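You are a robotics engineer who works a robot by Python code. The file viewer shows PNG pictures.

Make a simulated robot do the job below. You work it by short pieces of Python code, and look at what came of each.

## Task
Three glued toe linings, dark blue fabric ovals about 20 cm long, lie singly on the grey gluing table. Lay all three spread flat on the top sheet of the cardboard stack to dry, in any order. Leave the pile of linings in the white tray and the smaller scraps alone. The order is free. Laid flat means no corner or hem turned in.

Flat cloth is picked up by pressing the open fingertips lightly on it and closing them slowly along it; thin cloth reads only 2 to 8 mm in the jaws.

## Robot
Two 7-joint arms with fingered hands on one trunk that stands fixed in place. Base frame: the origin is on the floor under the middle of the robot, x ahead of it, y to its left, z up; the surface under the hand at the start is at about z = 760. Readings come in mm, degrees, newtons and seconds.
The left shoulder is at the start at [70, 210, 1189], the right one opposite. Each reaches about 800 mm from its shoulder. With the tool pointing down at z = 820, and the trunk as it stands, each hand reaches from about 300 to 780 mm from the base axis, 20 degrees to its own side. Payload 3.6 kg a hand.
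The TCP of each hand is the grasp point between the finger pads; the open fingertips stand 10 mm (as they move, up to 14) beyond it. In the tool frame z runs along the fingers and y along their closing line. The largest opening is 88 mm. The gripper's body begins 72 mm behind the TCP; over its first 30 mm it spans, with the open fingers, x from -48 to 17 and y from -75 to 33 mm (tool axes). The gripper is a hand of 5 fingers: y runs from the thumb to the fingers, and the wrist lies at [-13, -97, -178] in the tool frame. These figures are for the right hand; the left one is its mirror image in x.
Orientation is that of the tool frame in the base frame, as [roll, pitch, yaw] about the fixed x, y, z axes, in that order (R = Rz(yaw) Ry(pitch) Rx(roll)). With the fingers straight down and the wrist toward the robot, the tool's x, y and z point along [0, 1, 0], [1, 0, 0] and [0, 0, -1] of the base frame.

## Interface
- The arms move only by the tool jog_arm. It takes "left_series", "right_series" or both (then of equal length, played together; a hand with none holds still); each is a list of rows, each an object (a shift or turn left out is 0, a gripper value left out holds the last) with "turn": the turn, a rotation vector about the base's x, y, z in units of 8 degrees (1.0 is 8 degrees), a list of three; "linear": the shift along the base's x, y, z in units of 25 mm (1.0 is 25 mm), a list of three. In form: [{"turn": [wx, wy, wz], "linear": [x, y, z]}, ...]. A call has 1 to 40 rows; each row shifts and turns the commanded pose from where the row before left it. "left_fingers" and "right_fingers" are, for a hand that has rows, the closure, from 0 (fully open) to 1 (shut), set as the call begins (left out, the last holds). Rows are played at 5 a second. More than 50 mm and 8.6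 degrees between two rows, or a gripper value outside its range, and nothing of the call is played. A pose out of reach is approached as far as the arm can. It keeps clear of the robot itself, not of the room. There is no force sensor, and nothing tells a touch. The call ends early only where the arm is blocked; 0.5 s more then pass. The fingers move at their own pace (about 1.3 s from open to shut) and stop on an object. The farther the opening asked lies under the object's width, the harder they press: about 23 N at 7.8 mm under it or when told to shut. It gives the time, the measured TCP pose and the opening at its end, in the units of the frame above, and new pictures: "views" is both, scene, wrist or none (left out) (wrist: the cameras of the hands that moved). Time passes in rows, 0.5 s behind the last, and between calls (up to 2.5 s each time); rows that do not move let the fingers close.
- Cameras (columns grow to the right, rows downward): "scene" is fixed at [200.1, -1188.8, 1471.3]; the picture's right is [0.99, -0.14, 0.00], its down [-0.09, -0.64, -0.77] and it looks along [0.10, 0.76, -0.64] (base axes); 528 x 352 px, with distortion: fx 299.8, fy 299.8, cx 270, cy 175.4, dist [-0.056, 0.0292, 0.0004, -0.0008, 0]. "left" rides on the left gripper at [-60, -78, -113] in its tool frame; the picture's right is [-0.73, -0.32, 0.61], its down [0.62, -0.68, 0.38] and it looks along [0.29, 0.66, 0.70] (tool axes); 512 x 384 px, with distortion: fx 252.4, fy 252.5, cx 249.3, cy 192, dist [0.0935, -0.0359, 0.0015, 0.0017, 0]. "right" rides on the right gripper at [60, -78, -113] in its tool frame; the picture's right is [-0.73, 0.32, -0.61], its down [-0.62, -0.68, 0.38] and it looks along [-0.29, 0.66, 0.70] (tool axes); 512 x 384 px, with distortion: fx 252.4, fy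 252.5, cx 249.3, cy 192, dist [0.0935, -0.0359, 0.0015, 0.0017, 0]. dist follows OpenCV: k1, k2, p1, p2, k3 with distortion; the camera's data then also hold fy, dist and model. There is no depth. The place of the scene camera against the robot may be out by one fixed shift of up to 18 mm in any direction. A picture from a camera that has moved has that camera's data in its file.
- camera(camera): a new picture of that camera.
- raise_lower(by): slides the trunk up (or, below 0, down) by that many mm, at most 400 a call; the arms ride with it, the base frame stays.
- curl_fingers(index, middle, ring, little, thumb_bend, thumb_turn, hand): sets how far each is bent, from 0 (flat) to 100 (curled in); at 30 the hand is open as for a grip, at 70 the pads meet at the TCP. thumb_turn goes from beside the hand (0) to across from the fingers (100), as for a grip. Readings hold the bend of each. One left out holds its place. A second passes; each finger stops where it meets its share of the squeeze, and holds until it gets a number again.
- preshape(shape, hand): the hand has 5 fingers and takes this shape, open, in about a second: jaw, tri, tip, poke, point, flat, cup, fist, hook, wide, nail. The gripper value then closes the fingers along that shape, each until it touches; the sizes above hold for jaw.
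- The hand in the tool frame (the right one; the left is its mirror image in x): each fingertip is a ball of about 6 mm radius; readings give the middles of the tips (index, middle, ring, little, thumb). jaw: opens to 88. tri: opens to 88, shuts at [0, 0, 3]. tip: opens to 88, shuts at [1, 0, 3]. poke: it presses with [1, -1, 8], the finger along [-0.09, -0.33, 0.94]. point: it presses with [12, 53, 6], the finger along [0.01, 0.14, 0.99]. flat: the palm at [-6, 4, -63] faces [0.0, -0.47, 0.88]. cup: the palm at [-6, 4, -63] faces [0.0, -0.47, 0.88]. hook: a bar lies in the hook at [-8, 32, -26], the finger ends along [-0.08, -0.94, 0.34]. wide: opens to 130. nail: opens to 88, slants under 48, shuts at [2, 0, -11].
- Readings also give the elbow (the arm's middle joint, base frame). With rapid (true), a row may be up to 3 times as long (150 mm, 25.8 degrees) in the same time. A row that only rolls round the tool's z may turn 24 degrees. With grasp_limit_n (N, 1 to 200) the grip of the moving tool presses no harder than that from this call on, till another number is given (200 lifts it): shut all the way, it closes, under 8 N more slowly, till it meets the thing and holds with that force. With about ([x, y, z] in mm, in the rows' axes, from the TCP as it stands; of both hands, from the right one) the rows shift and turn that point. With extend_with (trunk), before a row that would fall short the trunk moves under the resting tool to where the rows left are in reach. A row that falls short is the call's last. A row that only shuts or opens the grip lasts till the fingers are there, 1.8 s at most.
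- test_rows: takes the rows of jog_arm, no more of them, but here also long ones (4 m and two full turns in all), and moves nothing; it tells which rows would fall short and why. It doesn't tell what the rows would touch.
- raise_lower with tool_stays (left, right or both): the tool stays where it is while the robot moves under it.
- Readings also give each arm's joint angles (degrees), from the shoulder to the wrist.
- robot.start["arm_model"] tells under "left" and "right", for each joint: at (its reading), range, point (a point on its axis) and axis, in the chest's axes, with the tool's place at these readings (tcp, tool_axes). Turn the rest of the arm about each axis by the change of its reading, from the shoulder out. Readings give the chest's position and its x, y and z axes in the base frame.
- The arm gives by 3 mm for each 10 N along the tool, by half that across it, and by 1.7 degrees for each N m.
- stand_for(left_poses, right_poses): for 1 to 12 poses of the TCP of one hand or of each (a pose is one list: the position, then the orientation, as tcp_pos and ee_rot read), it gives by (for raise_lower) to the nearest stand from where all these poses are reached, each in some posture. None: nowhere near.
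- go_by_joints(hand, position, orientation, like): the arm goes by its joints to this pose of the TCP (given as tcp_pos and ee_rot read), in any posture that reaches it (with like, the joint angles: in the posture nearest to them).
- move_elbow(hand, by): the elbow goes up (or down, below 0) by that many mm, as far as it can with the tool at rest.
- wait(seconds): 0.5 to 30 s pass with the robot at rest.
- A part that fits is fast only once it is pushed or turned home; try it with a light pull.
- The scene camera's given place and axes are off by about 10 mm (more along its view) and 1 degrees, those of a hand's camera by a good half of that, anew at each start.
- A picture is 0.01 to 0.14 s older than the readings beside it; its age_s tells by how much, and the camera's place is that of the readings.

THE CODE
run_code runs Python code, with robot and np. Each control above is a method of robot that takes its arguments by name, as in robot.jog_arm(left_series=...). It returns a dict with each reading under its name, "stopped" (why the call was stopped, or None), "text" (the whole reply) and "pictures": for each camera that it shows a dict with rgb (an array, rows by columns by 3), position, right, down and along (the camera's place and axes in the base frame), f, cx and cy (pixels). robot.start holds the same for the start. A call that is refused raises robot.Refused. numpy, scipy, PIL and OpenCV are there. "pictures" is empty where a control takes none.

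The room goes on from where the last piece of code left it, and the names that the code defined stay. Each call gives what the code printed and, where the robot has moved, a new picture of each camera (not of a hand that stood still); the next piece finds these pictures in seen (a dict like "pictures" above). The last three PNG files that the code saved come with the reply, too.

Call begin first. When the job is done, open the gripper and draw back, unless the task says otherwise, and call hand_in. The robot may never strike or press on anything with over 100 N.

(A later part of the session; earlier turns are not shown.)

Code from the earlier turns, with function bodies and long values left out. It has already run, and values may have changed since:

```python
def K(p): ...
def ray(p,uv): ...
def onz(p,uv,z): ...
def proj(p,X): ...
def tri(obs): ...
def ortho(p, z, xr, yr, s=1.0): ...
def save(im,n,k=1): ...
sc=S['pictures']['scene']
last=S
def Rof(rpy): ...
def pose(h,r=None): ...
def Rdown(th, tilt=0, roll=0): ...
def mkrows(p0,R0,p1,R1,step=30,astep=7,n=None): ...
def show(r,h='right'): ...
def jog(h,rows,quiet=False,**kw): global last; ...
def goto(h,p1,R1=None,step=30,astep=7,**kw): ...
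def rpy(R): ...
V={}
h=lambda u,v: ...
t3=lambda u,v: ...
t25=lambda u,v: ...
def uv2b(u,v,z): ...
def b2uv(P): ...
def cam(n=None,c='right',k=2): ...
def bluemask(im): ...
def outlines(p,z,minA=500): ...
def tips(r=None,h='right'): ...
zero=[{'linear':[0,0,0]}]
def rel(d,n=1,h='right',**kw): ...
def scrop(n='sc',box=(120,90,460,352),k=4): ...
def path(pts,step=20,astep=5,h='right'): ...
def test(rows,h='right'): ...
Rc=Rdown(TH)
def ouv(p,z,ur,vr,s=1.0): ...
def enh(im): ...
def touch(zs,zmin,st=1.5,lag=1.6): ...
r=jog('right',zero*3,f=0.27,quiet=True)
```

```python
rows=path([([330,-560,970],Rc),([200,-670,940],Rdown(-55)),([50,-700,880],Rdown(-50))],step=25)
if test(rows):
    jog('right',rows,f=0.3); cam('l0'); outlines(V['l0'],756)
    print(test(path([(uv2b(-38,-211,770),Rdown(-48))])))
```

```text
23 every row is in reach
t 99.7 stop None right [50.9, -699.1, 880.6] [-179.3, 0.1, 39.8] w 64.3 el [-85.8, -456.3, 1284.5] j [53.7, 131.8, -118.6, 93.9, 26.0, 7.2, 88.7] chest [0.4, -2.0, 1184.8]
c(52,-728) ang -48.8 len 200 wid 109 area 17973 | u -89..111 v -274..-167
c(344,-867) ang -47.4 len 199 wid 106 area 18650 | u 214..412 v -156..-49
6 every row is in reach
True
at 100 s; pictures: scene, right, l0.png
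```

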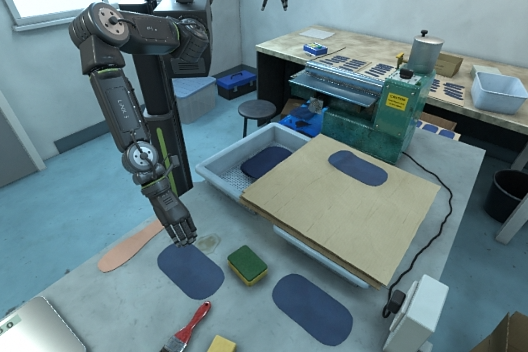

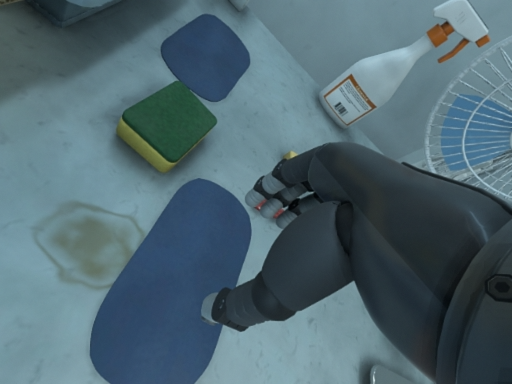

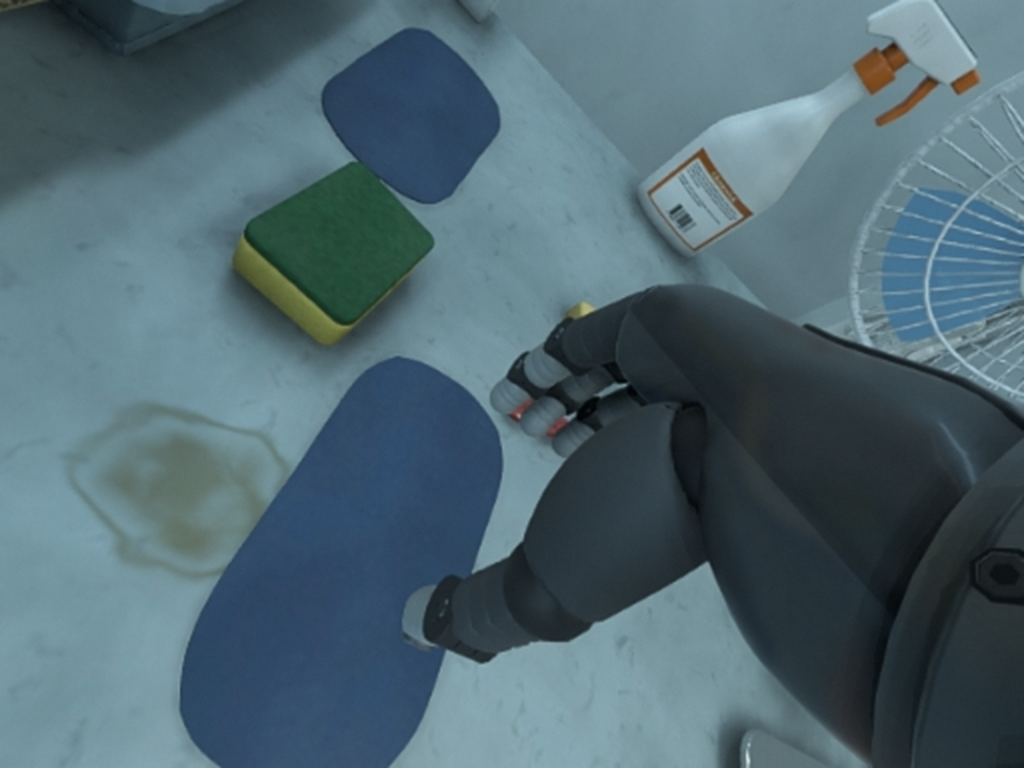

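```python
R2=Rdown(-48)
goto('right',uv2b(-36,-215,800),R2,step=15)
goto('right',uv2b(-36,-215,777),R2,step=6)
touch(777,767)
cam('l1')
```

```text
t 101.3 stop None right [19.7, -692.7, 799.7] [179.6, -0.1, 42.4] w 64.3 el [-118.5, -452.6, 1202.2] j [77.6, 131.4, -136.6, 84.2, 21.7, 8.6, 78.8] chest [0.1, -2.2, 1184.8]
t 102.5 stop None right [22.7, -691.1, 779.2] [179.7, -0.1, 41.8] w 64.3 el [-116.1, -454.1, 1185.4] j [83.2, 130.8, -140.4, 82.1, 21.4, 7.5, 77.5] chest [0.2, -2.1, 1184.8]
 cmd 777.7 [ -36.9 -212.9  776.5] [179.7, 0.0, 41.8] 64.3
 cmd 776.2 [ -36.3 -213.9  775.2] [179.7, 0.0, 41.8] 64.3
 cmd 774.7 [ -35.5 -214.5  772.4] [179.7, 0.0, 41.8] 64.3
 cmd 773.2 [ -35.6 -214.   771.9] [179.7, 0.0, 41.8] 64.3
 cmd 771.7 [ -35.2 -214.3  772.2] [179.7, 0.0, 41.8] 56.9
 cmd 770.2 [ -36.6 -213.7  771.5] [179.7, 0.0, 41.8] 43.7
 cmd 768.7 [ -36.4 -213.6  771.3] [179.4, 0.0, 41.9] 43.2
at 107 s; pictures: scene, right, l1.png
```

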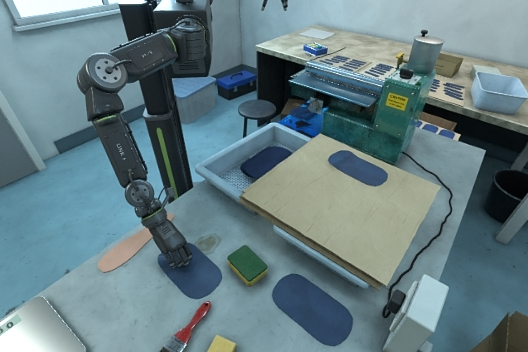

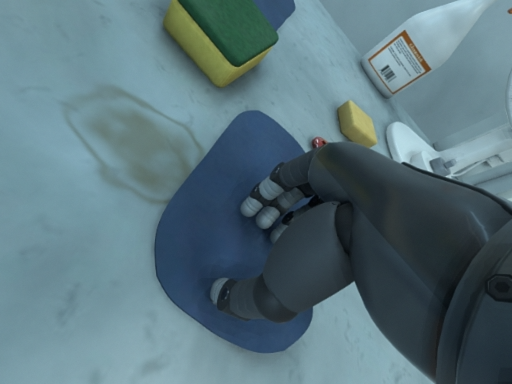

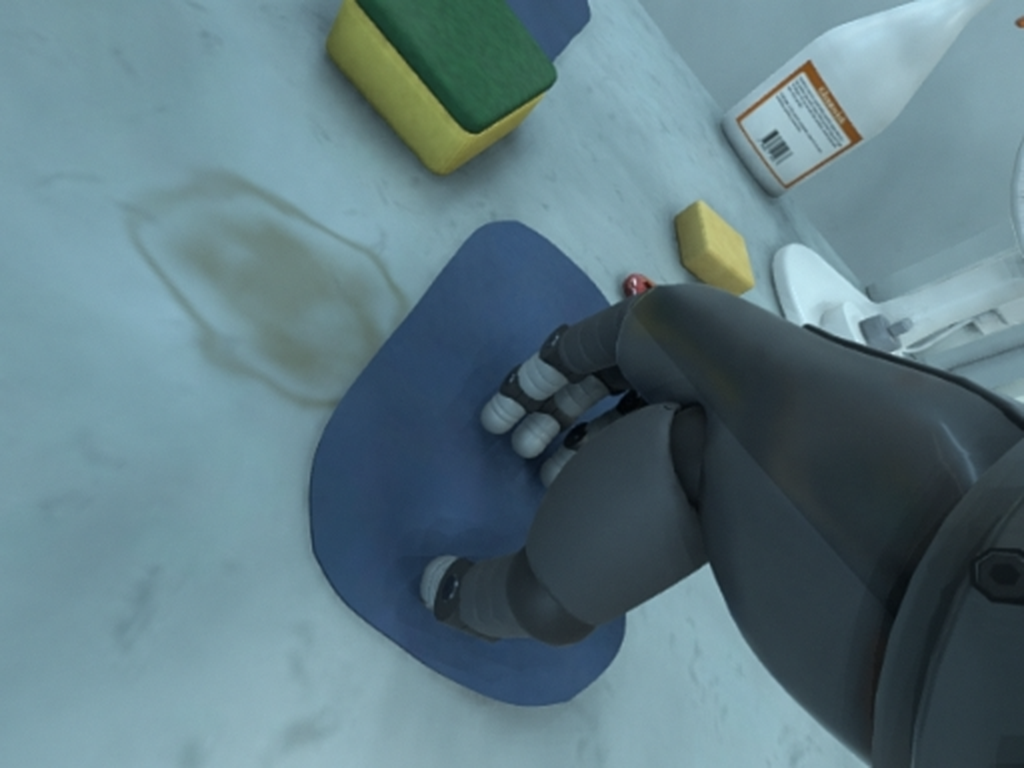

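```python
r=jog('right',zero*2,f=0.75,quiet=True,grasp_limit_n=7);print(r['right_width'],r['right_fingertips'],r['right_tcp_pos'])
r=jog('right',zero*6,f=1.0,quiet=True);print(r['right_width'],r['right_fingertips'],r['right_tcp_pos'])
cam('l2')
```

```text
26.0 [[5.0, 17.1, 2.5], [-9.0, 18.4, 2.8], [-22.7, 16.1, 0.7], [-35.7, 18.0, -9.9], [1.4, -13.0, 1.4]] [23.1, -690.5, 769.7]
10.9 [[4.5, 8.2, 2.2], [-9.6, 9.0, 2.2], [-23.1, 5.6, 1.0], [-35.7, 8.3, -9.8], [-0.2, -7.3, 1.4]] [23.2, -690.6, 769.8]
at 110 s; pictures: scene, right, l2.png
```

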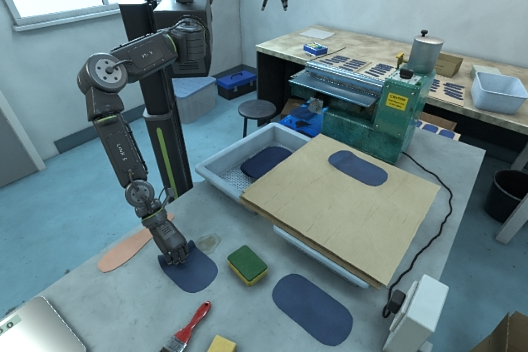

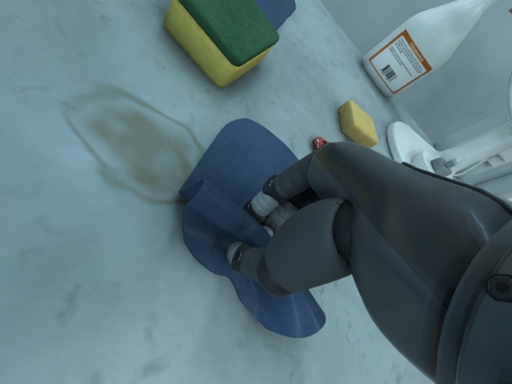

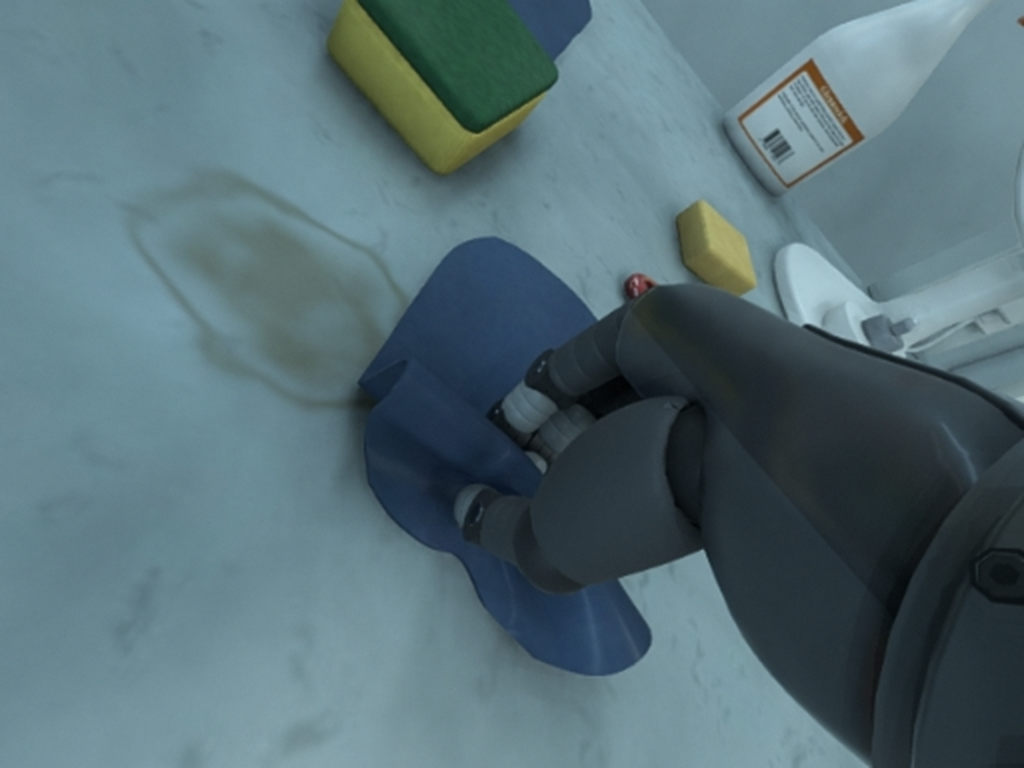

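```python
r=rel([0,0,2]);r=jog('right',zero*3,quiet=True);print(r['right_width'])
r=rel([0,0,2]);
r=rel([0,0,40],5)
cam('l3')
```

```text
t 110.3 stop None right [23.8, -690.8, 770.0] [179.5, 0.0, 41.9] w 8.0 el [-117.3, -455.2, 1177.2] j [85.4, 130.5, -142.1, 80.7, 21.2, 7.5, 76.9] chest [1.0, -0.6, 1185.3]
7.2
t 111.5 stop None right [23.3, -690.1, 771.5] [179.6, 0.0, 42.0] w 6.9 el [-118.7, -456.5, 1175.6] j [85.0, 130.6, -141.7, 81.2, 21.3, 7.3, 77.0] chest [-0.3, -0.6, 1184.2]
t 113.0 stop None right [22.1, -690.8, 812.1] [179.6, 0.0, 42.0] w 6.9 el [-119.5, -449.2, 1216.6] j [74.4, 131.9, -134.1, 86.8, 23.0, 7.7, 79.0] chest [-0.3, -0.7, 1184.2]
at 113 s; pictures: scene, right, l3.png
```

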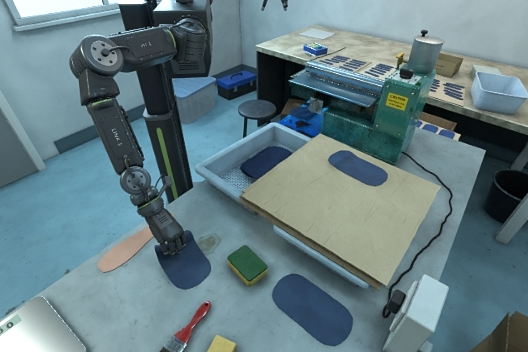

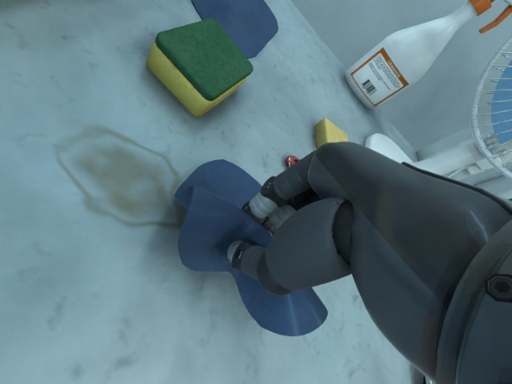

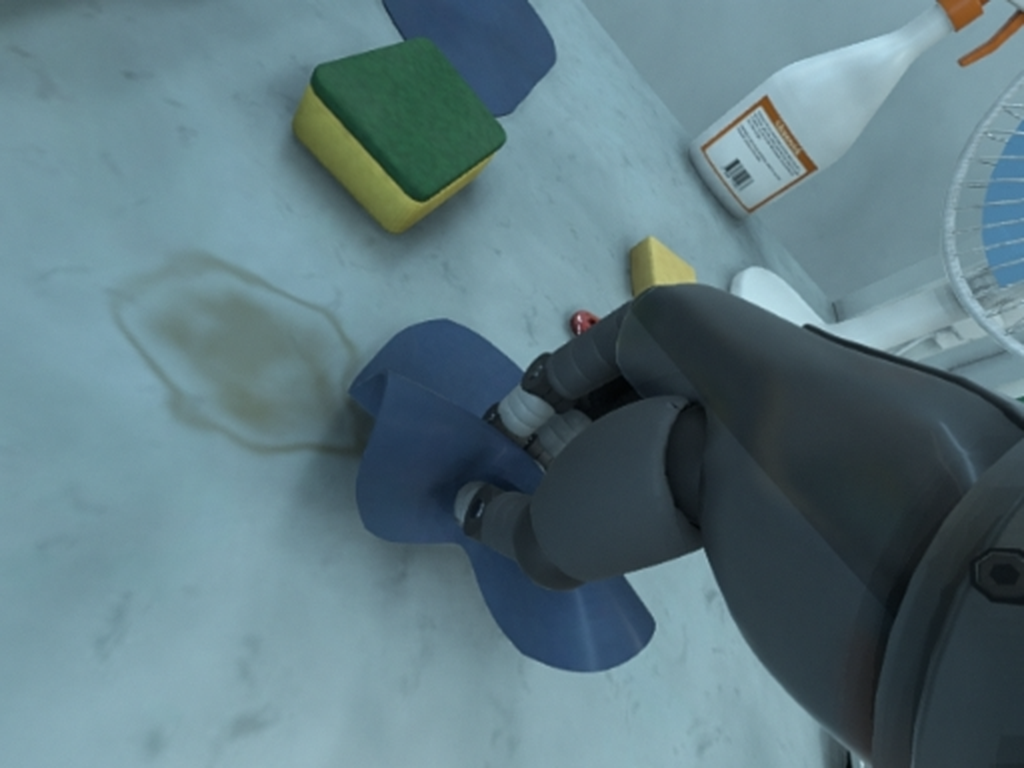

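```python
rows=path([([45,-695,910],Rdown(-55)),([120,-680,975],Rdown(-62)),([220,-680,1005],Rdown(-58))],step=16)
if test(rows):
    jog('right',rows)
    rows=path([(uv2b(275,221,1000),Rc)],step=20)
    if last['right_width']>1 and test(rows):
        jog('right',rows)
scrop(box=(200,60,480,300))
```

```text
21 every row is in reach
t 117.7 stop None right [219.4, -679.4, 1003.8] [-179.7, 0.1, 31.9] w 6.9 el [66.9, -430.9, 1398.4] j [3.3, 139.5, -73.7, 107.0, 52.9, 0.0, 103.6] chest [0.7, -1.0, 1185.2]
17 every row is in reach
t 124.1 stop None right [553.1, -615.7, 999.9] [179.9, -0.2, 43.1] w 6.8 el [190.6, -492.0, 1148.0] j [62.8, 70.0, -51.7, 67.0, 52.4, -69.4, 42.8] chest [3.2, -1.1, 1188.2]
at 124 s; pictures: scene, right, sc.png
```

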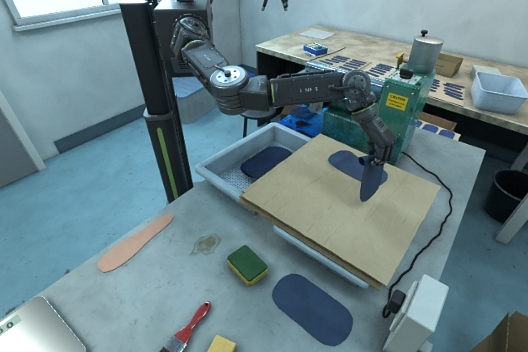

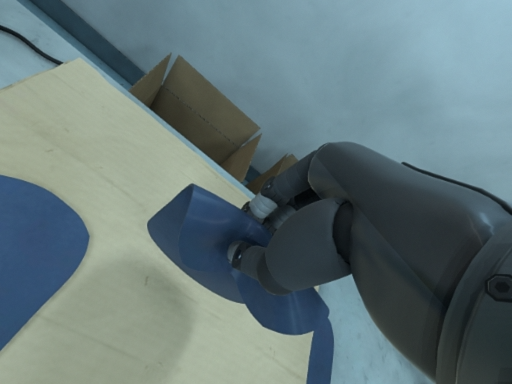

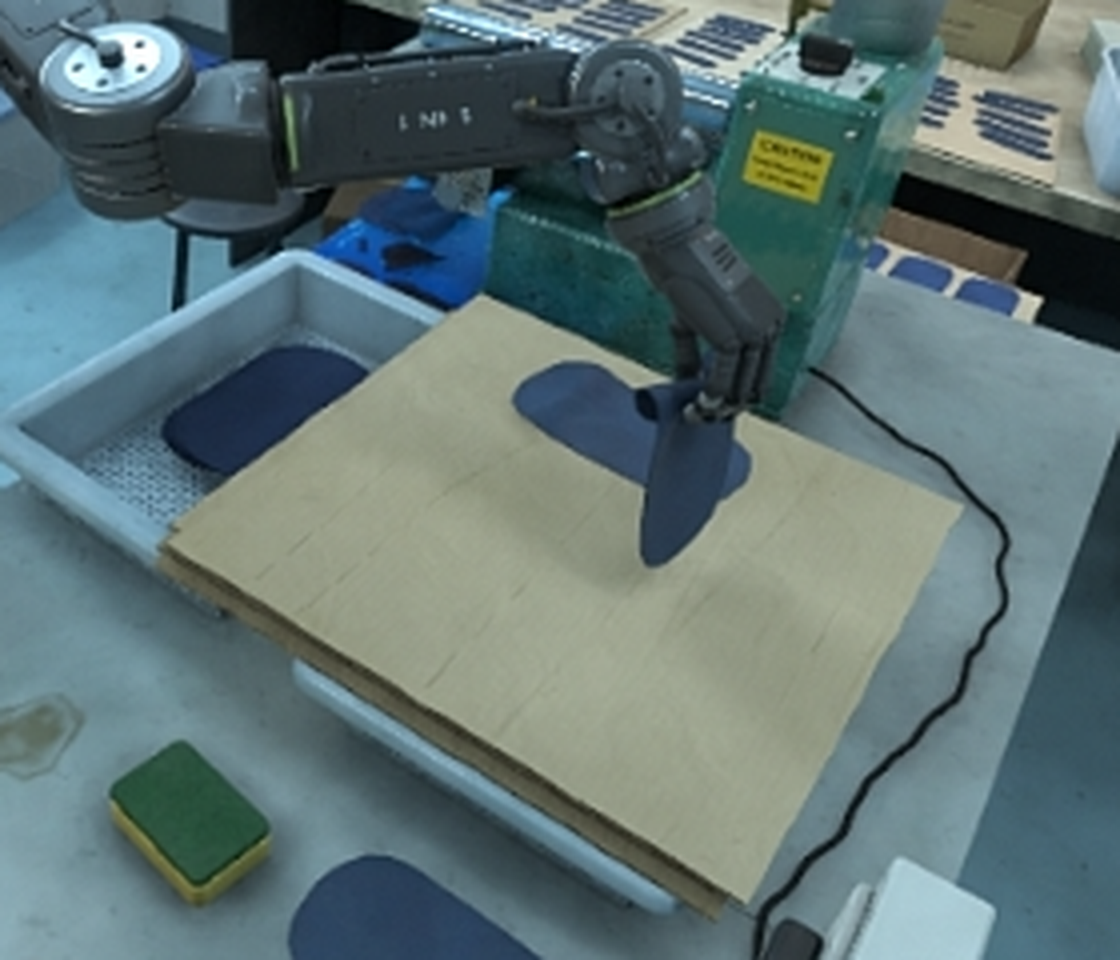

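```python
rows=path([(uv2b(282,221,987),Rc),(uv2b(255,221,968),Rc),(uv2b(225,221,950),Rc)],step=8)
if test(rows):
    jog('right',rows); scrop('s1',box=(280,80,440,240),k=6)
```

```text
12 every row is in reach
t 127.0 stop None right [517.0, -579.4, 949.7] [179.9, -0.1, 43.7] w 6.8 el [146.7, -507.8, 1149.6] j [50.9, 78.5, -53.6, 84.0, 52.4, -64.4, 57.7] chest [2.9, -1.0, 1188.2]
at 127 s; pictures: scene, right, s1.png
```

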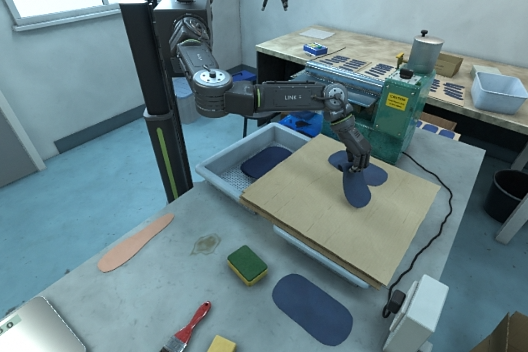

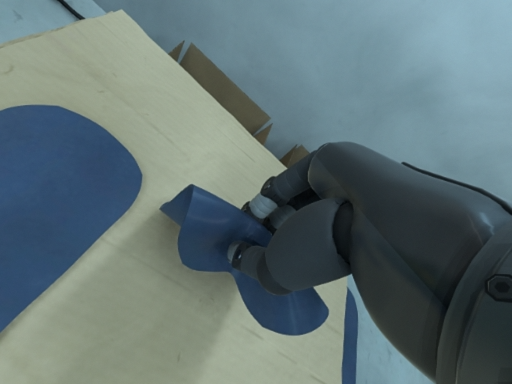

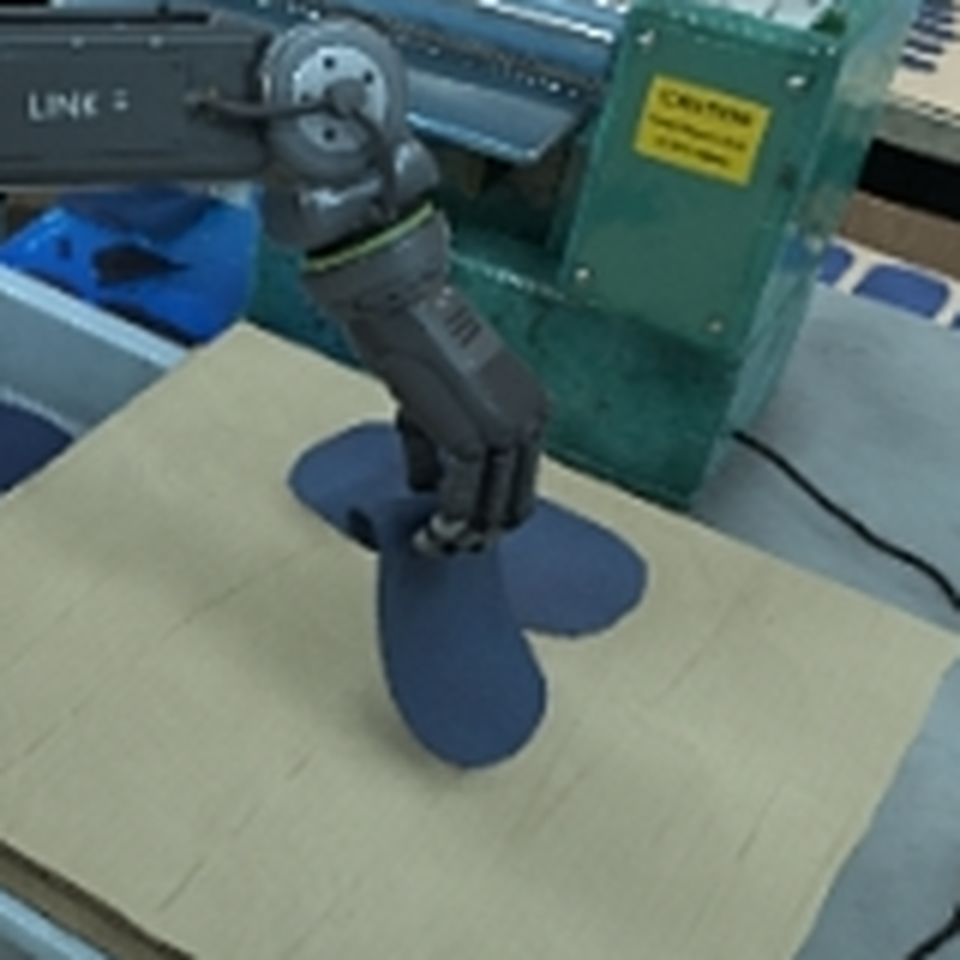

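```python
rows=path([(uv2b(180,221,917),Rc),(uv2b(148,221,886),Rc),(uv2b(132,221,870),Rc)],step=8)
if test(rows):
    jog('right',rows); cam('m0'); save(ouv(V['m0'],851,(40,330),(100,420),2.5),'o.png')
```

```text
16 every row is in reach
t 130.5 stop None right [452.6, -514.5, 871.0] [-179.8, 0.2, 43.6] w 7.0 el [110.4, -513.7, 1157.6] j [37.8, 85.6, -60.3, 104.2, 41.2, -59.2, 83.4] chest [2.7, -0.9, 1188.2]
at 131 s; pictures: scene, right, m0.png, o.png
```

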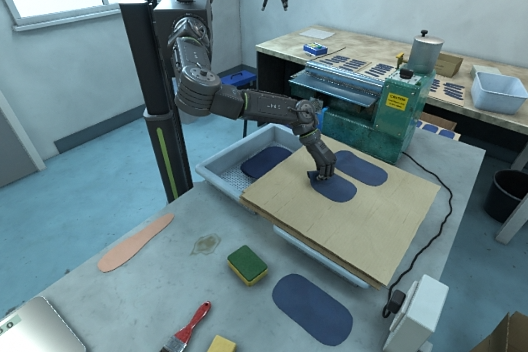

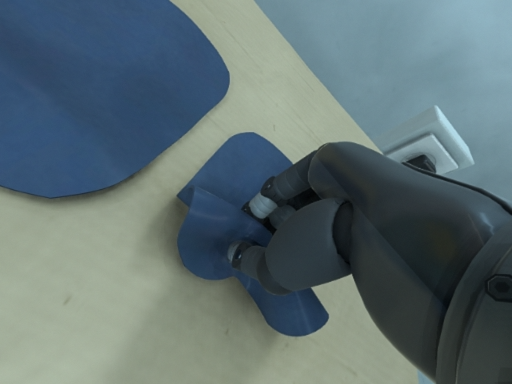

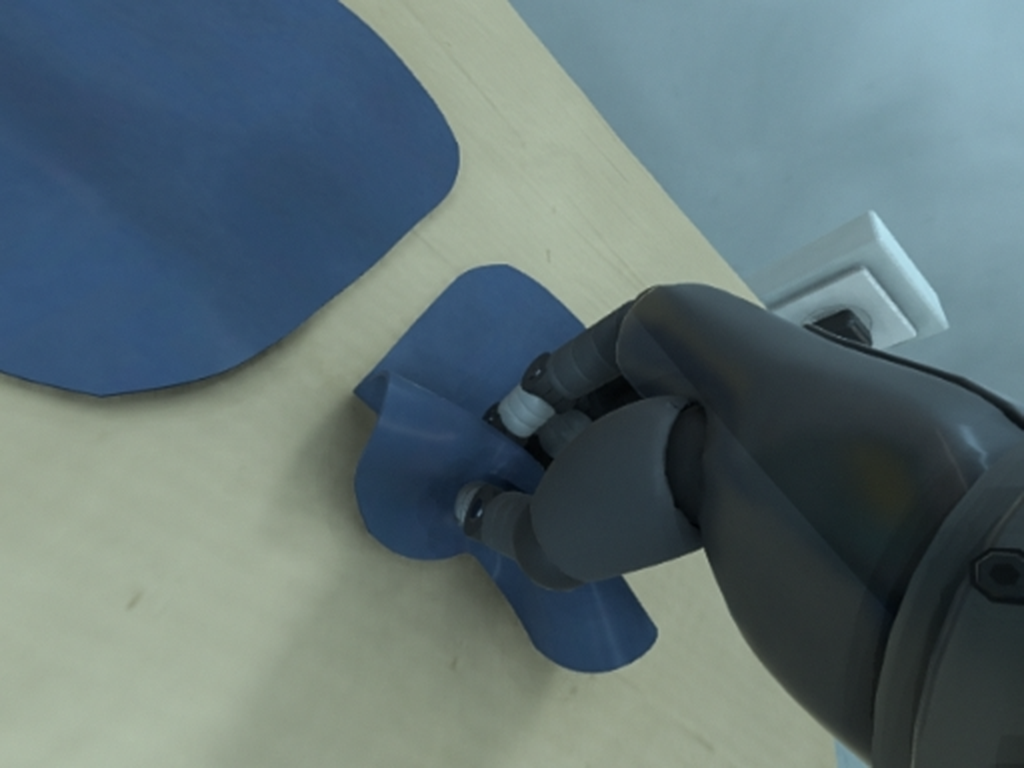

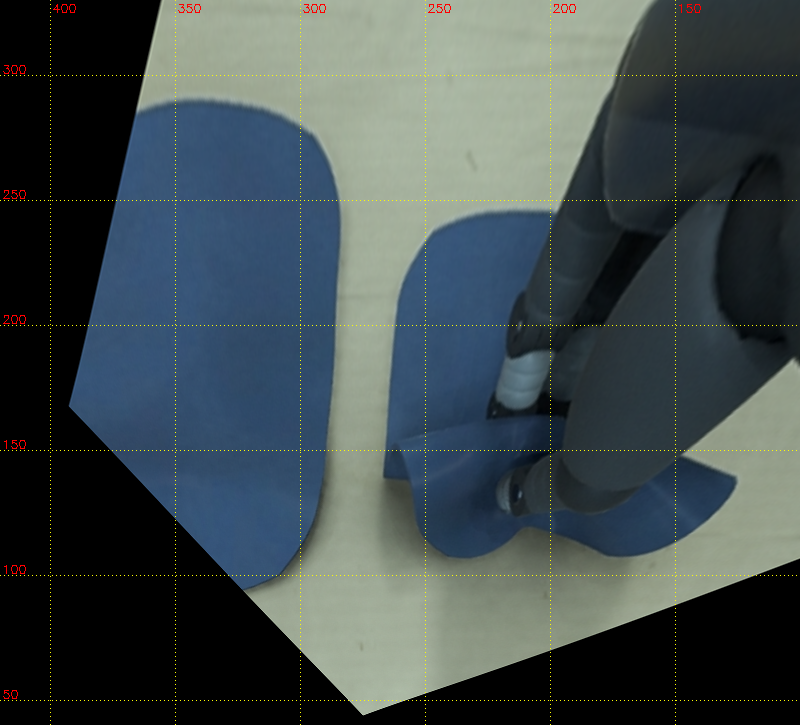

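```python
goto('right',uv2b(131,222,865.5),Rc,step=3)
for f in (0.7,0.45,0.25):
    r=jog('right',zero*2,f=f,quiet=True)
    print(f,r['right_width'],r['right_fingertips'],r['right_tcp_pos'])
    if f==0.45: cam('m1')
cam('m2')
rel([0,0,25],4)
goto('right',uv2b(60,230,960),Rc,step=15); cam('m3')
outlines(V['m3'],851);
```

```text
t 131.4 stop None right [452.2, -510.2, 867.2] [-179.9, -0.1, 43.7] w 7.0 el [111.2, -513.5, 1156.3] j [37.2, 85.3, -60.6, 104.5, 39.9, -58.8, 84.9] chest [0.8, -0.9, 1187.9]
0.7 23.7 [[4.5, 14.9, 1.9], [-9.8, 17.0, 3.0], [-22.7, 14.3, 0.9], [-35.1, 14.9, -9.6], [0.8, -11.6, 0.9]] [451.6, -511.1, 866.1]
0.45 40.7 [[5.1, 27.8, 4.7], [-8.6, 29.5, 2.3], [-22.5, 26.1, 0.3], [-36.2, 26.6, -10.1], [0.6, -21.1, 2.0]] [451.7, -511.2, 866.6]
0.25 66.9 [[5.9, 39.2, 2.7], [-8.8, 41.6, 3.4], [-23.5, 39.2, 0.0], [-36.0, 40.1, -12.4], [0.4, -41.0, 3.2]] [451.6, -511.1, 866.5]
t 137.9 stop None right [452.4, -510.3, 890.6] [-179.9, -0.1, 43.7] w 65.7 el [108.6, -515.2, 1165.7] j [38.7, 87.1, -58.9, 106.4, 42.8, -61.0, 82.7] chest [0.8, -0.9, 1187.9]
t 139.8 stop None right [411.4, -455.4, 958.2] [179.8, 0.0, 43.1] w 65.7 el [75.7, -516.4, 1203.1] j [42.6, 96.0, -54.9, 126.0, 48.1, -73.3, 88.8] chest [1.2, 0.2, 1184.6]
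c(481,-545) ang -39.2 len 193 wid 107 area 16155 | u 83..277 v 158..267
c(581,-473) ang -50.7 len 196 wid 107 area 18513 | u 93..289 v 285..399
at 140 s; pictures: scene, right, m1.png, m2.png, m3.png
```

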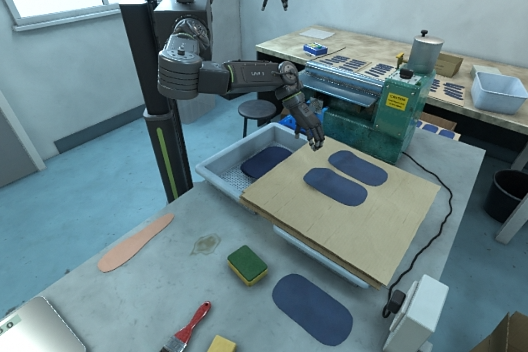

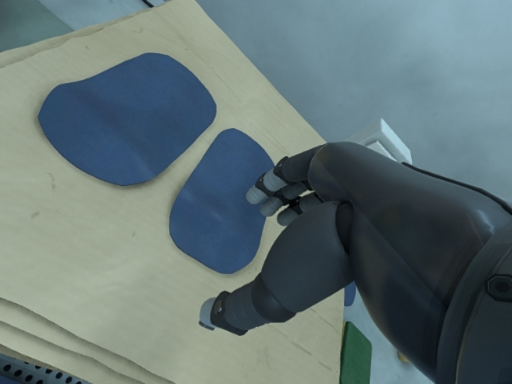

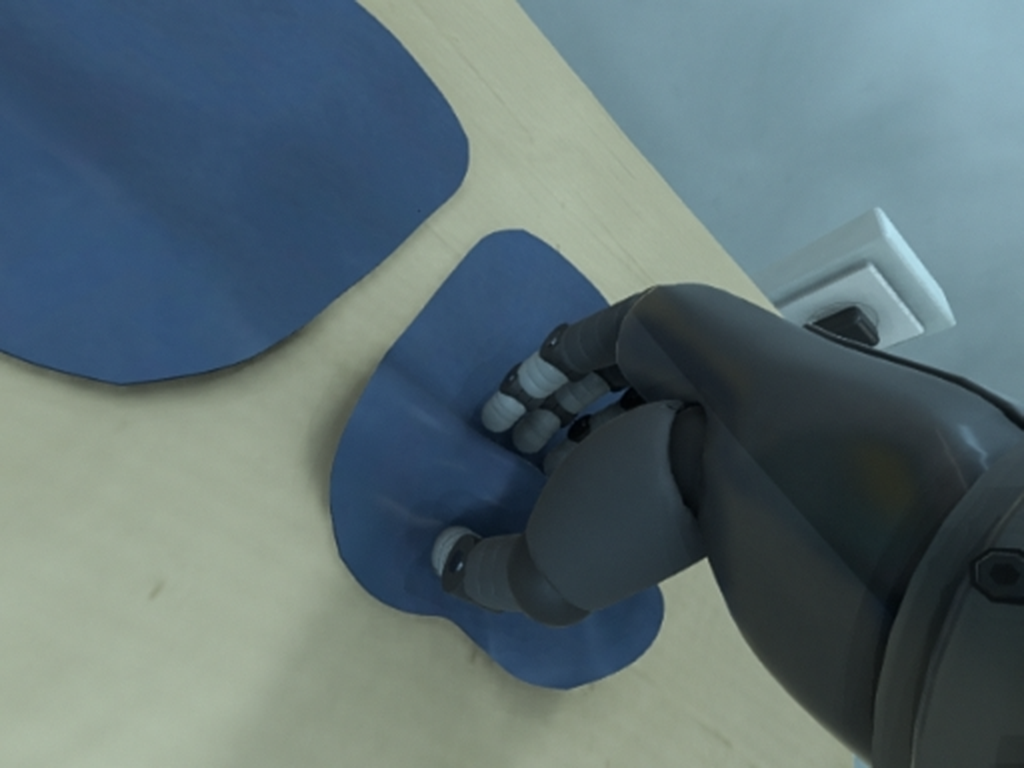

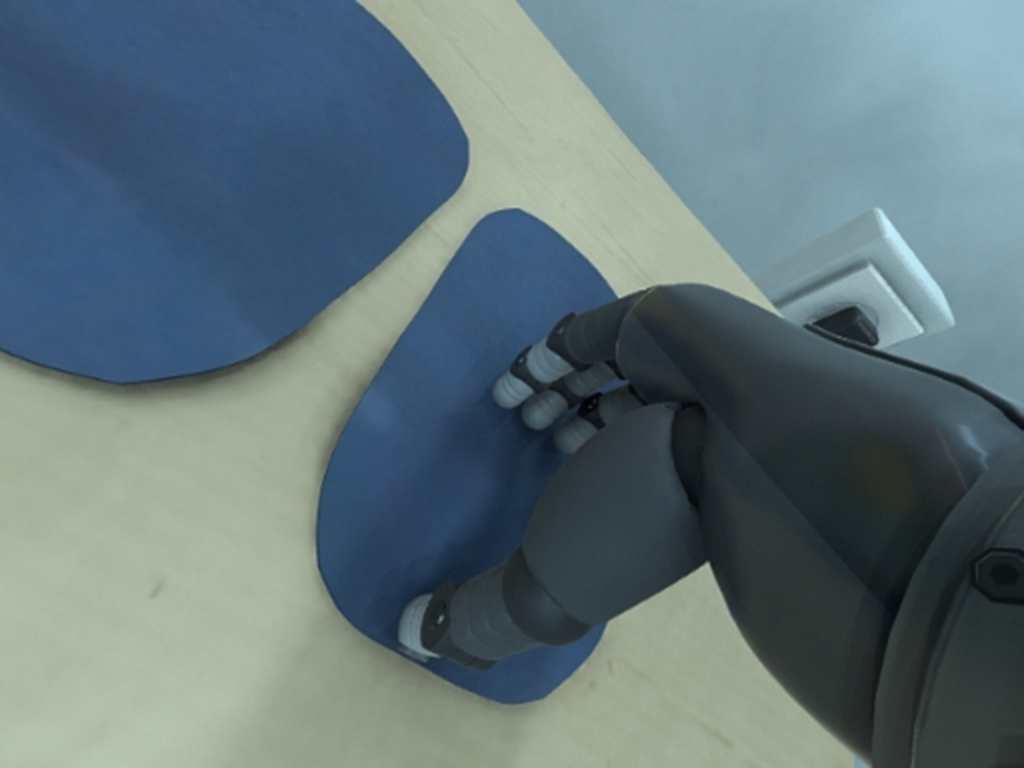

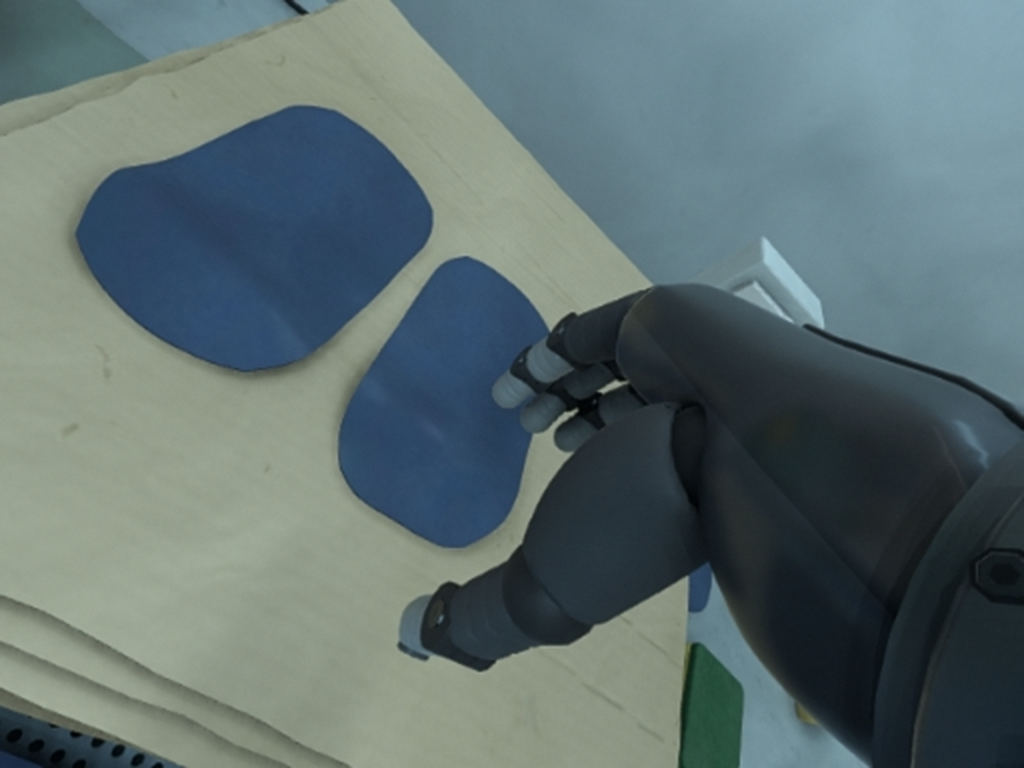

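```python
def ony(p,uv,y):
    d=ray(p,uv);t=(y-p['position'][1])/d[:,1];return p['position']+d*t[:,None]
for px in [(635,130),(625,222),(520,225)]:
    for y in (-120,0):
        P=ony(sc,[t3(*px)],y)[0];print(px,P,b2uv(P))
print('table edge',b2uv(onz(sc,[t3(580,562),t3(300,745),t3(582,547)],760)))
print('tray rim',b2uv(onz(sc,[t3(588,497),t3(815,368)],835)))
R3=Rdown(-49)
for uu in (255,262,268):
    print(uu,robot.stand_for(right_poses=[list(uv2b(uu,-98,768))+rpy(R3)])['text'])
rows=path([([330,-640,960],Rdown(-50)),(uv2b(200,-90,930),R3)],step=25);test(rows)
```

```text
(635, 130) [ 147.7 -120.  1172.5] [-363.1  269.7 1172.5]
(635, 130) [ 141.8    0.  1139. ] [-454.2  348.  1139. ]
(625, 222) [ 123.4 -120.  1067.8] [-379.8  252.1 1067.8]
(625, 222) [ 114.8    0.  1022.5] [-472.7  328.4 1022.5]
(520, 225) [   1.3 -120.  1071.6] [-463.8  163.5 1071.6]
(520, 225) [ -21.     0.  1026.7] [-566.3  229.9 1026.7]
table edge [[-255.5   14.7  760. ]
 [-263.4 -330.   760. ]
 [-274.5   33.9  760. ]]
tray rim [[-260.9   47.1  835. ]
 [-239.2  439.9  835. ]]
255 by: -200.0
262 by: None
268 by: None
15 every row is in reach
at 140 s; pictures: scene
```

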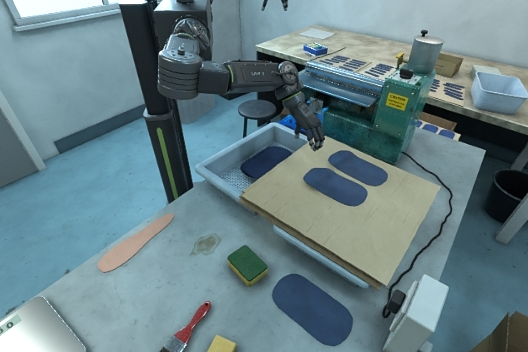

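```python
R3=Rdown(-53)
rows=path([([330,-640,990],Rdown(-50)),(uv2b(235,-97,1000),R3)],step=25)
if test(rows):
    jog('right',rows,f=0.42)
    last=robot.raise_lower(by=-110);show(last);show(last,'left')
    cam('n0'); outlines(V['n0'],756); cam('L',c='left',k=1.5)
```

```text
16 every row is in reach
t 143.5 stop None right [293.6, -804.1, 1002.1] [-179.8, 0.1, 37.1] w 51.3 el [33.4, -512.5, 1227.6] j [50.9, 105.1, -69.4, 61.0, 99.1, -43.3, 13.0] chest [0.8, -1.9, 1182.7]
t 145.4 stop None right [292.3, -805.0, 892.3] [-179.9, 0.1, 37.1] w 51.3 el [36.1, -515.4, 1113.9] j [52.5, 104.7, -70.7, 60.9, 98.3, -43.3, 13.2] chest [0.8, -0.6, 1076.1]
t 145.4 stop None left [398.7, 249.3, 1077.0] [179.9, 0.1, 90.1] w 87.7 el [132.5, 491.0, 1183.9] j [157.1, 71.1, -122.5, 132.1, 94.4, -80.8, 58.1] chest [0.8, -0.6, 1076.1]
c(347,-869) ang -47.6 len 203 wid 107 area 19149 | u 216..419 v -156..-49
at 145 s; pictures: scene, right, left, n0.png, L.png
```

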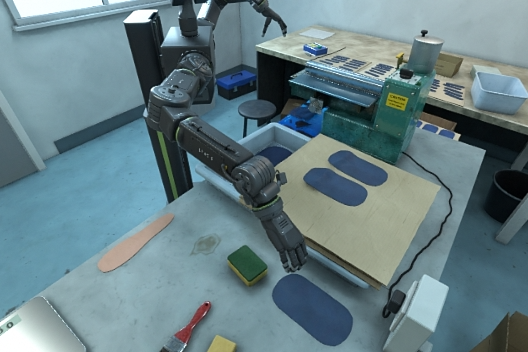

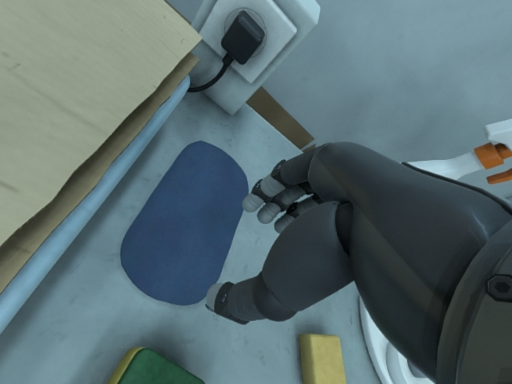

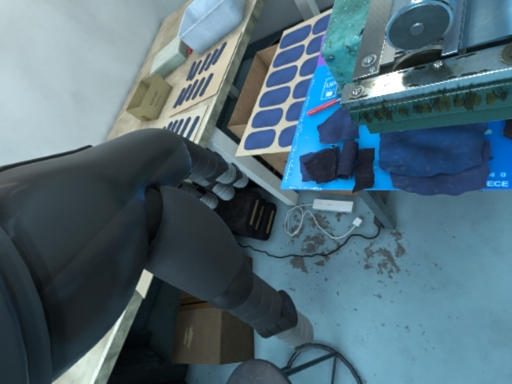

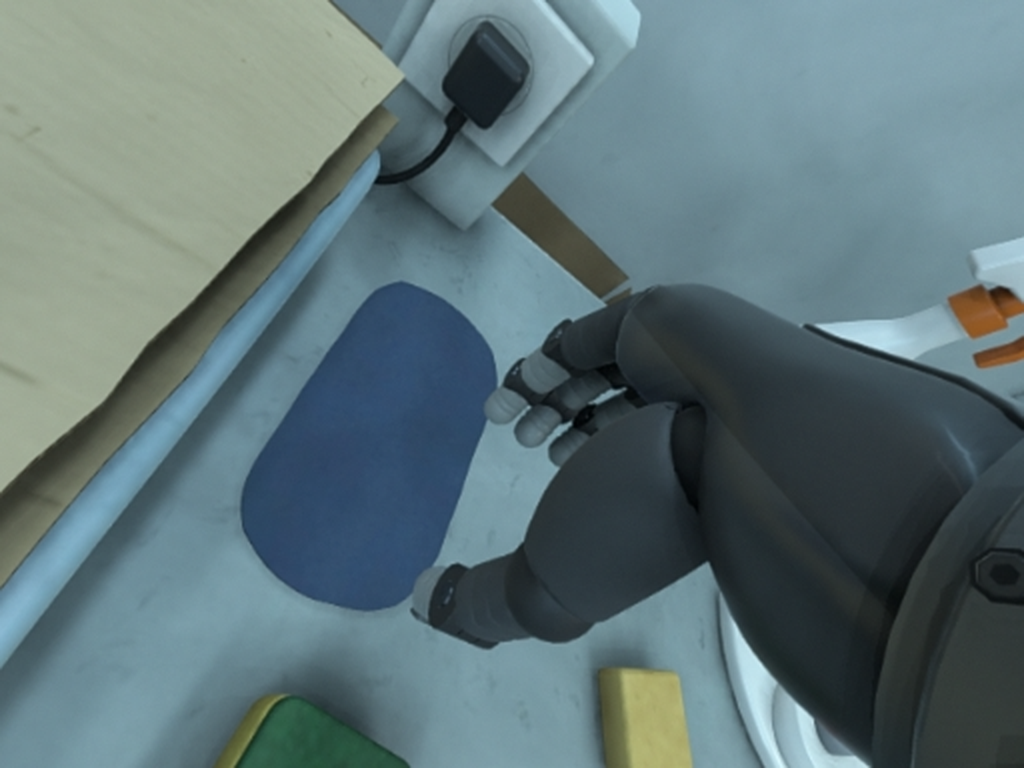

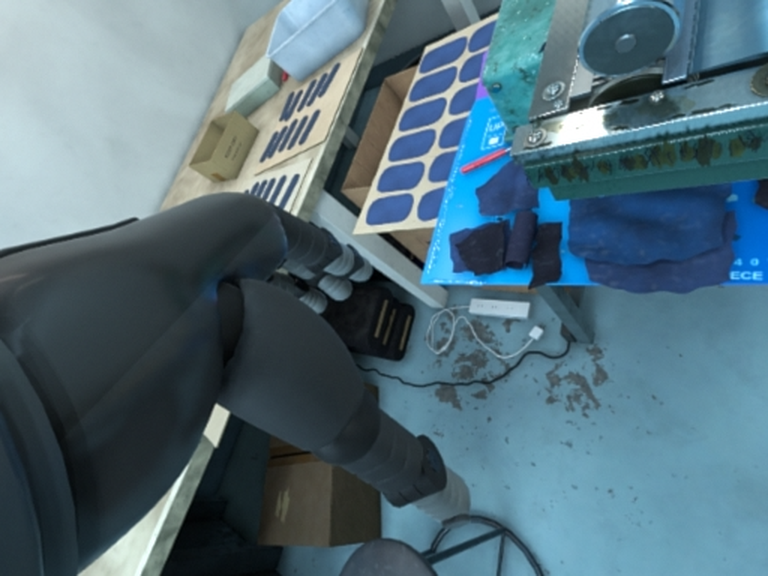

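```python
last=robot.raise_lower(by=-70);show(last)
for uu in (258,263,268):
    for th in (-49,-53):
        print(uu,th,end=' ');test(path([(uv2b(uu,-97,795),Rdown(th)),(uv2b(uu,-97,767),None)],step=10))
```

```text
t 146.8 stop None right [293.4, -803.4, 822.3] [-179.9, 0.1, 37.1] w 51.3 el [34.8, -514.0, 1043.9] j [52.5, 104.9, -70.5, 61.1, 98.1, -43.4, 13.4] chest [1.5, -2.2, 1007.2]
258 -49 7 every row is in reach
258 -53 7 every row is in reach
263 -49 8 every row is in reach
263 -53 8 every row is in reach
268 -49 8 every row is in reach
268 -53 8 every row is in reach
at 147 s; pictures: scene, right, left
```

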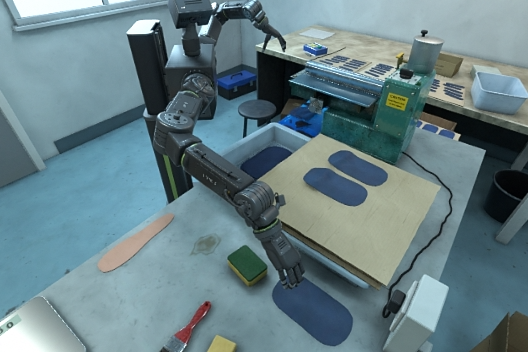

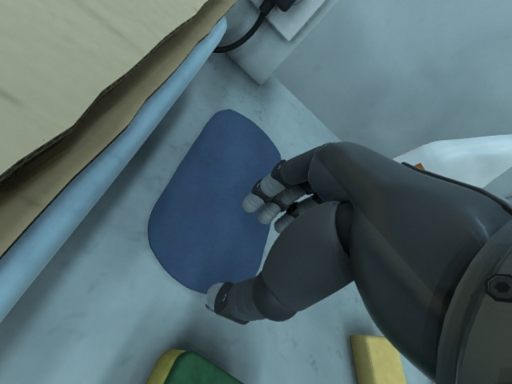

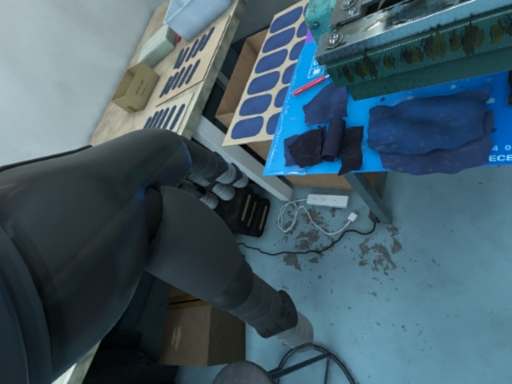

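```python
R3=Rdown(-49)
goto('right',uv2b(267,-99,797),R3,step=10,f=0.3)
goto('right',uv2b(267,-99,777),R3,step=6)
touch(777,768)
show(last);cam('n1')
```

```text
t 148.3 stop None right [313.0, -828.3, 797.5] [180.0, 0.0, 40.9] w 61.6 el [82.8, -518.4, 1010.0] j [55.6, 93.4, -69.5, 41.7, 104.2, -45.3, -4.2] chest [1.7, -2.3, 1007.4]
t 149.5 stop None right [315.0, -835.0, 774.4] [180.0, 0.0, 40.9] w 61.6 el [95.5, -518.8, 997.2] j [53.9, 90.6, -71.5, 37.5, 108.8, -42.7, -7.6] chest [1.6, -2.3, 1007.4]
 cmd 772.9 [ 269.6 -101.2  773.9] [180.0, 0.0, 40.9] 61.6
 cmd 771.4 [ 269.5 -102.7  771.9] [180.0, 0.1, 40.9] 61.6
 cmd 769.9 [ 269.3 -101.5  770.9] [180.0, 0.1, 40.9] 61.6
 cmd 768.4 [ 269.2 -102.   771.6] [179.7, 0.1, 40.9] 61.7
t 151.4 stop None right [313.3, -834.5, 771.6] [179.7, 0.1, 40.9] w 61.7 el [93.8, -519.2, 995.0] j [53.2, 90.3, -72.1, 37.1, 110.2, -41.8, -8.1] chest [1.4, -1.8, 1007.5]
at 151 s; pictures: scene, right, n1.png
```

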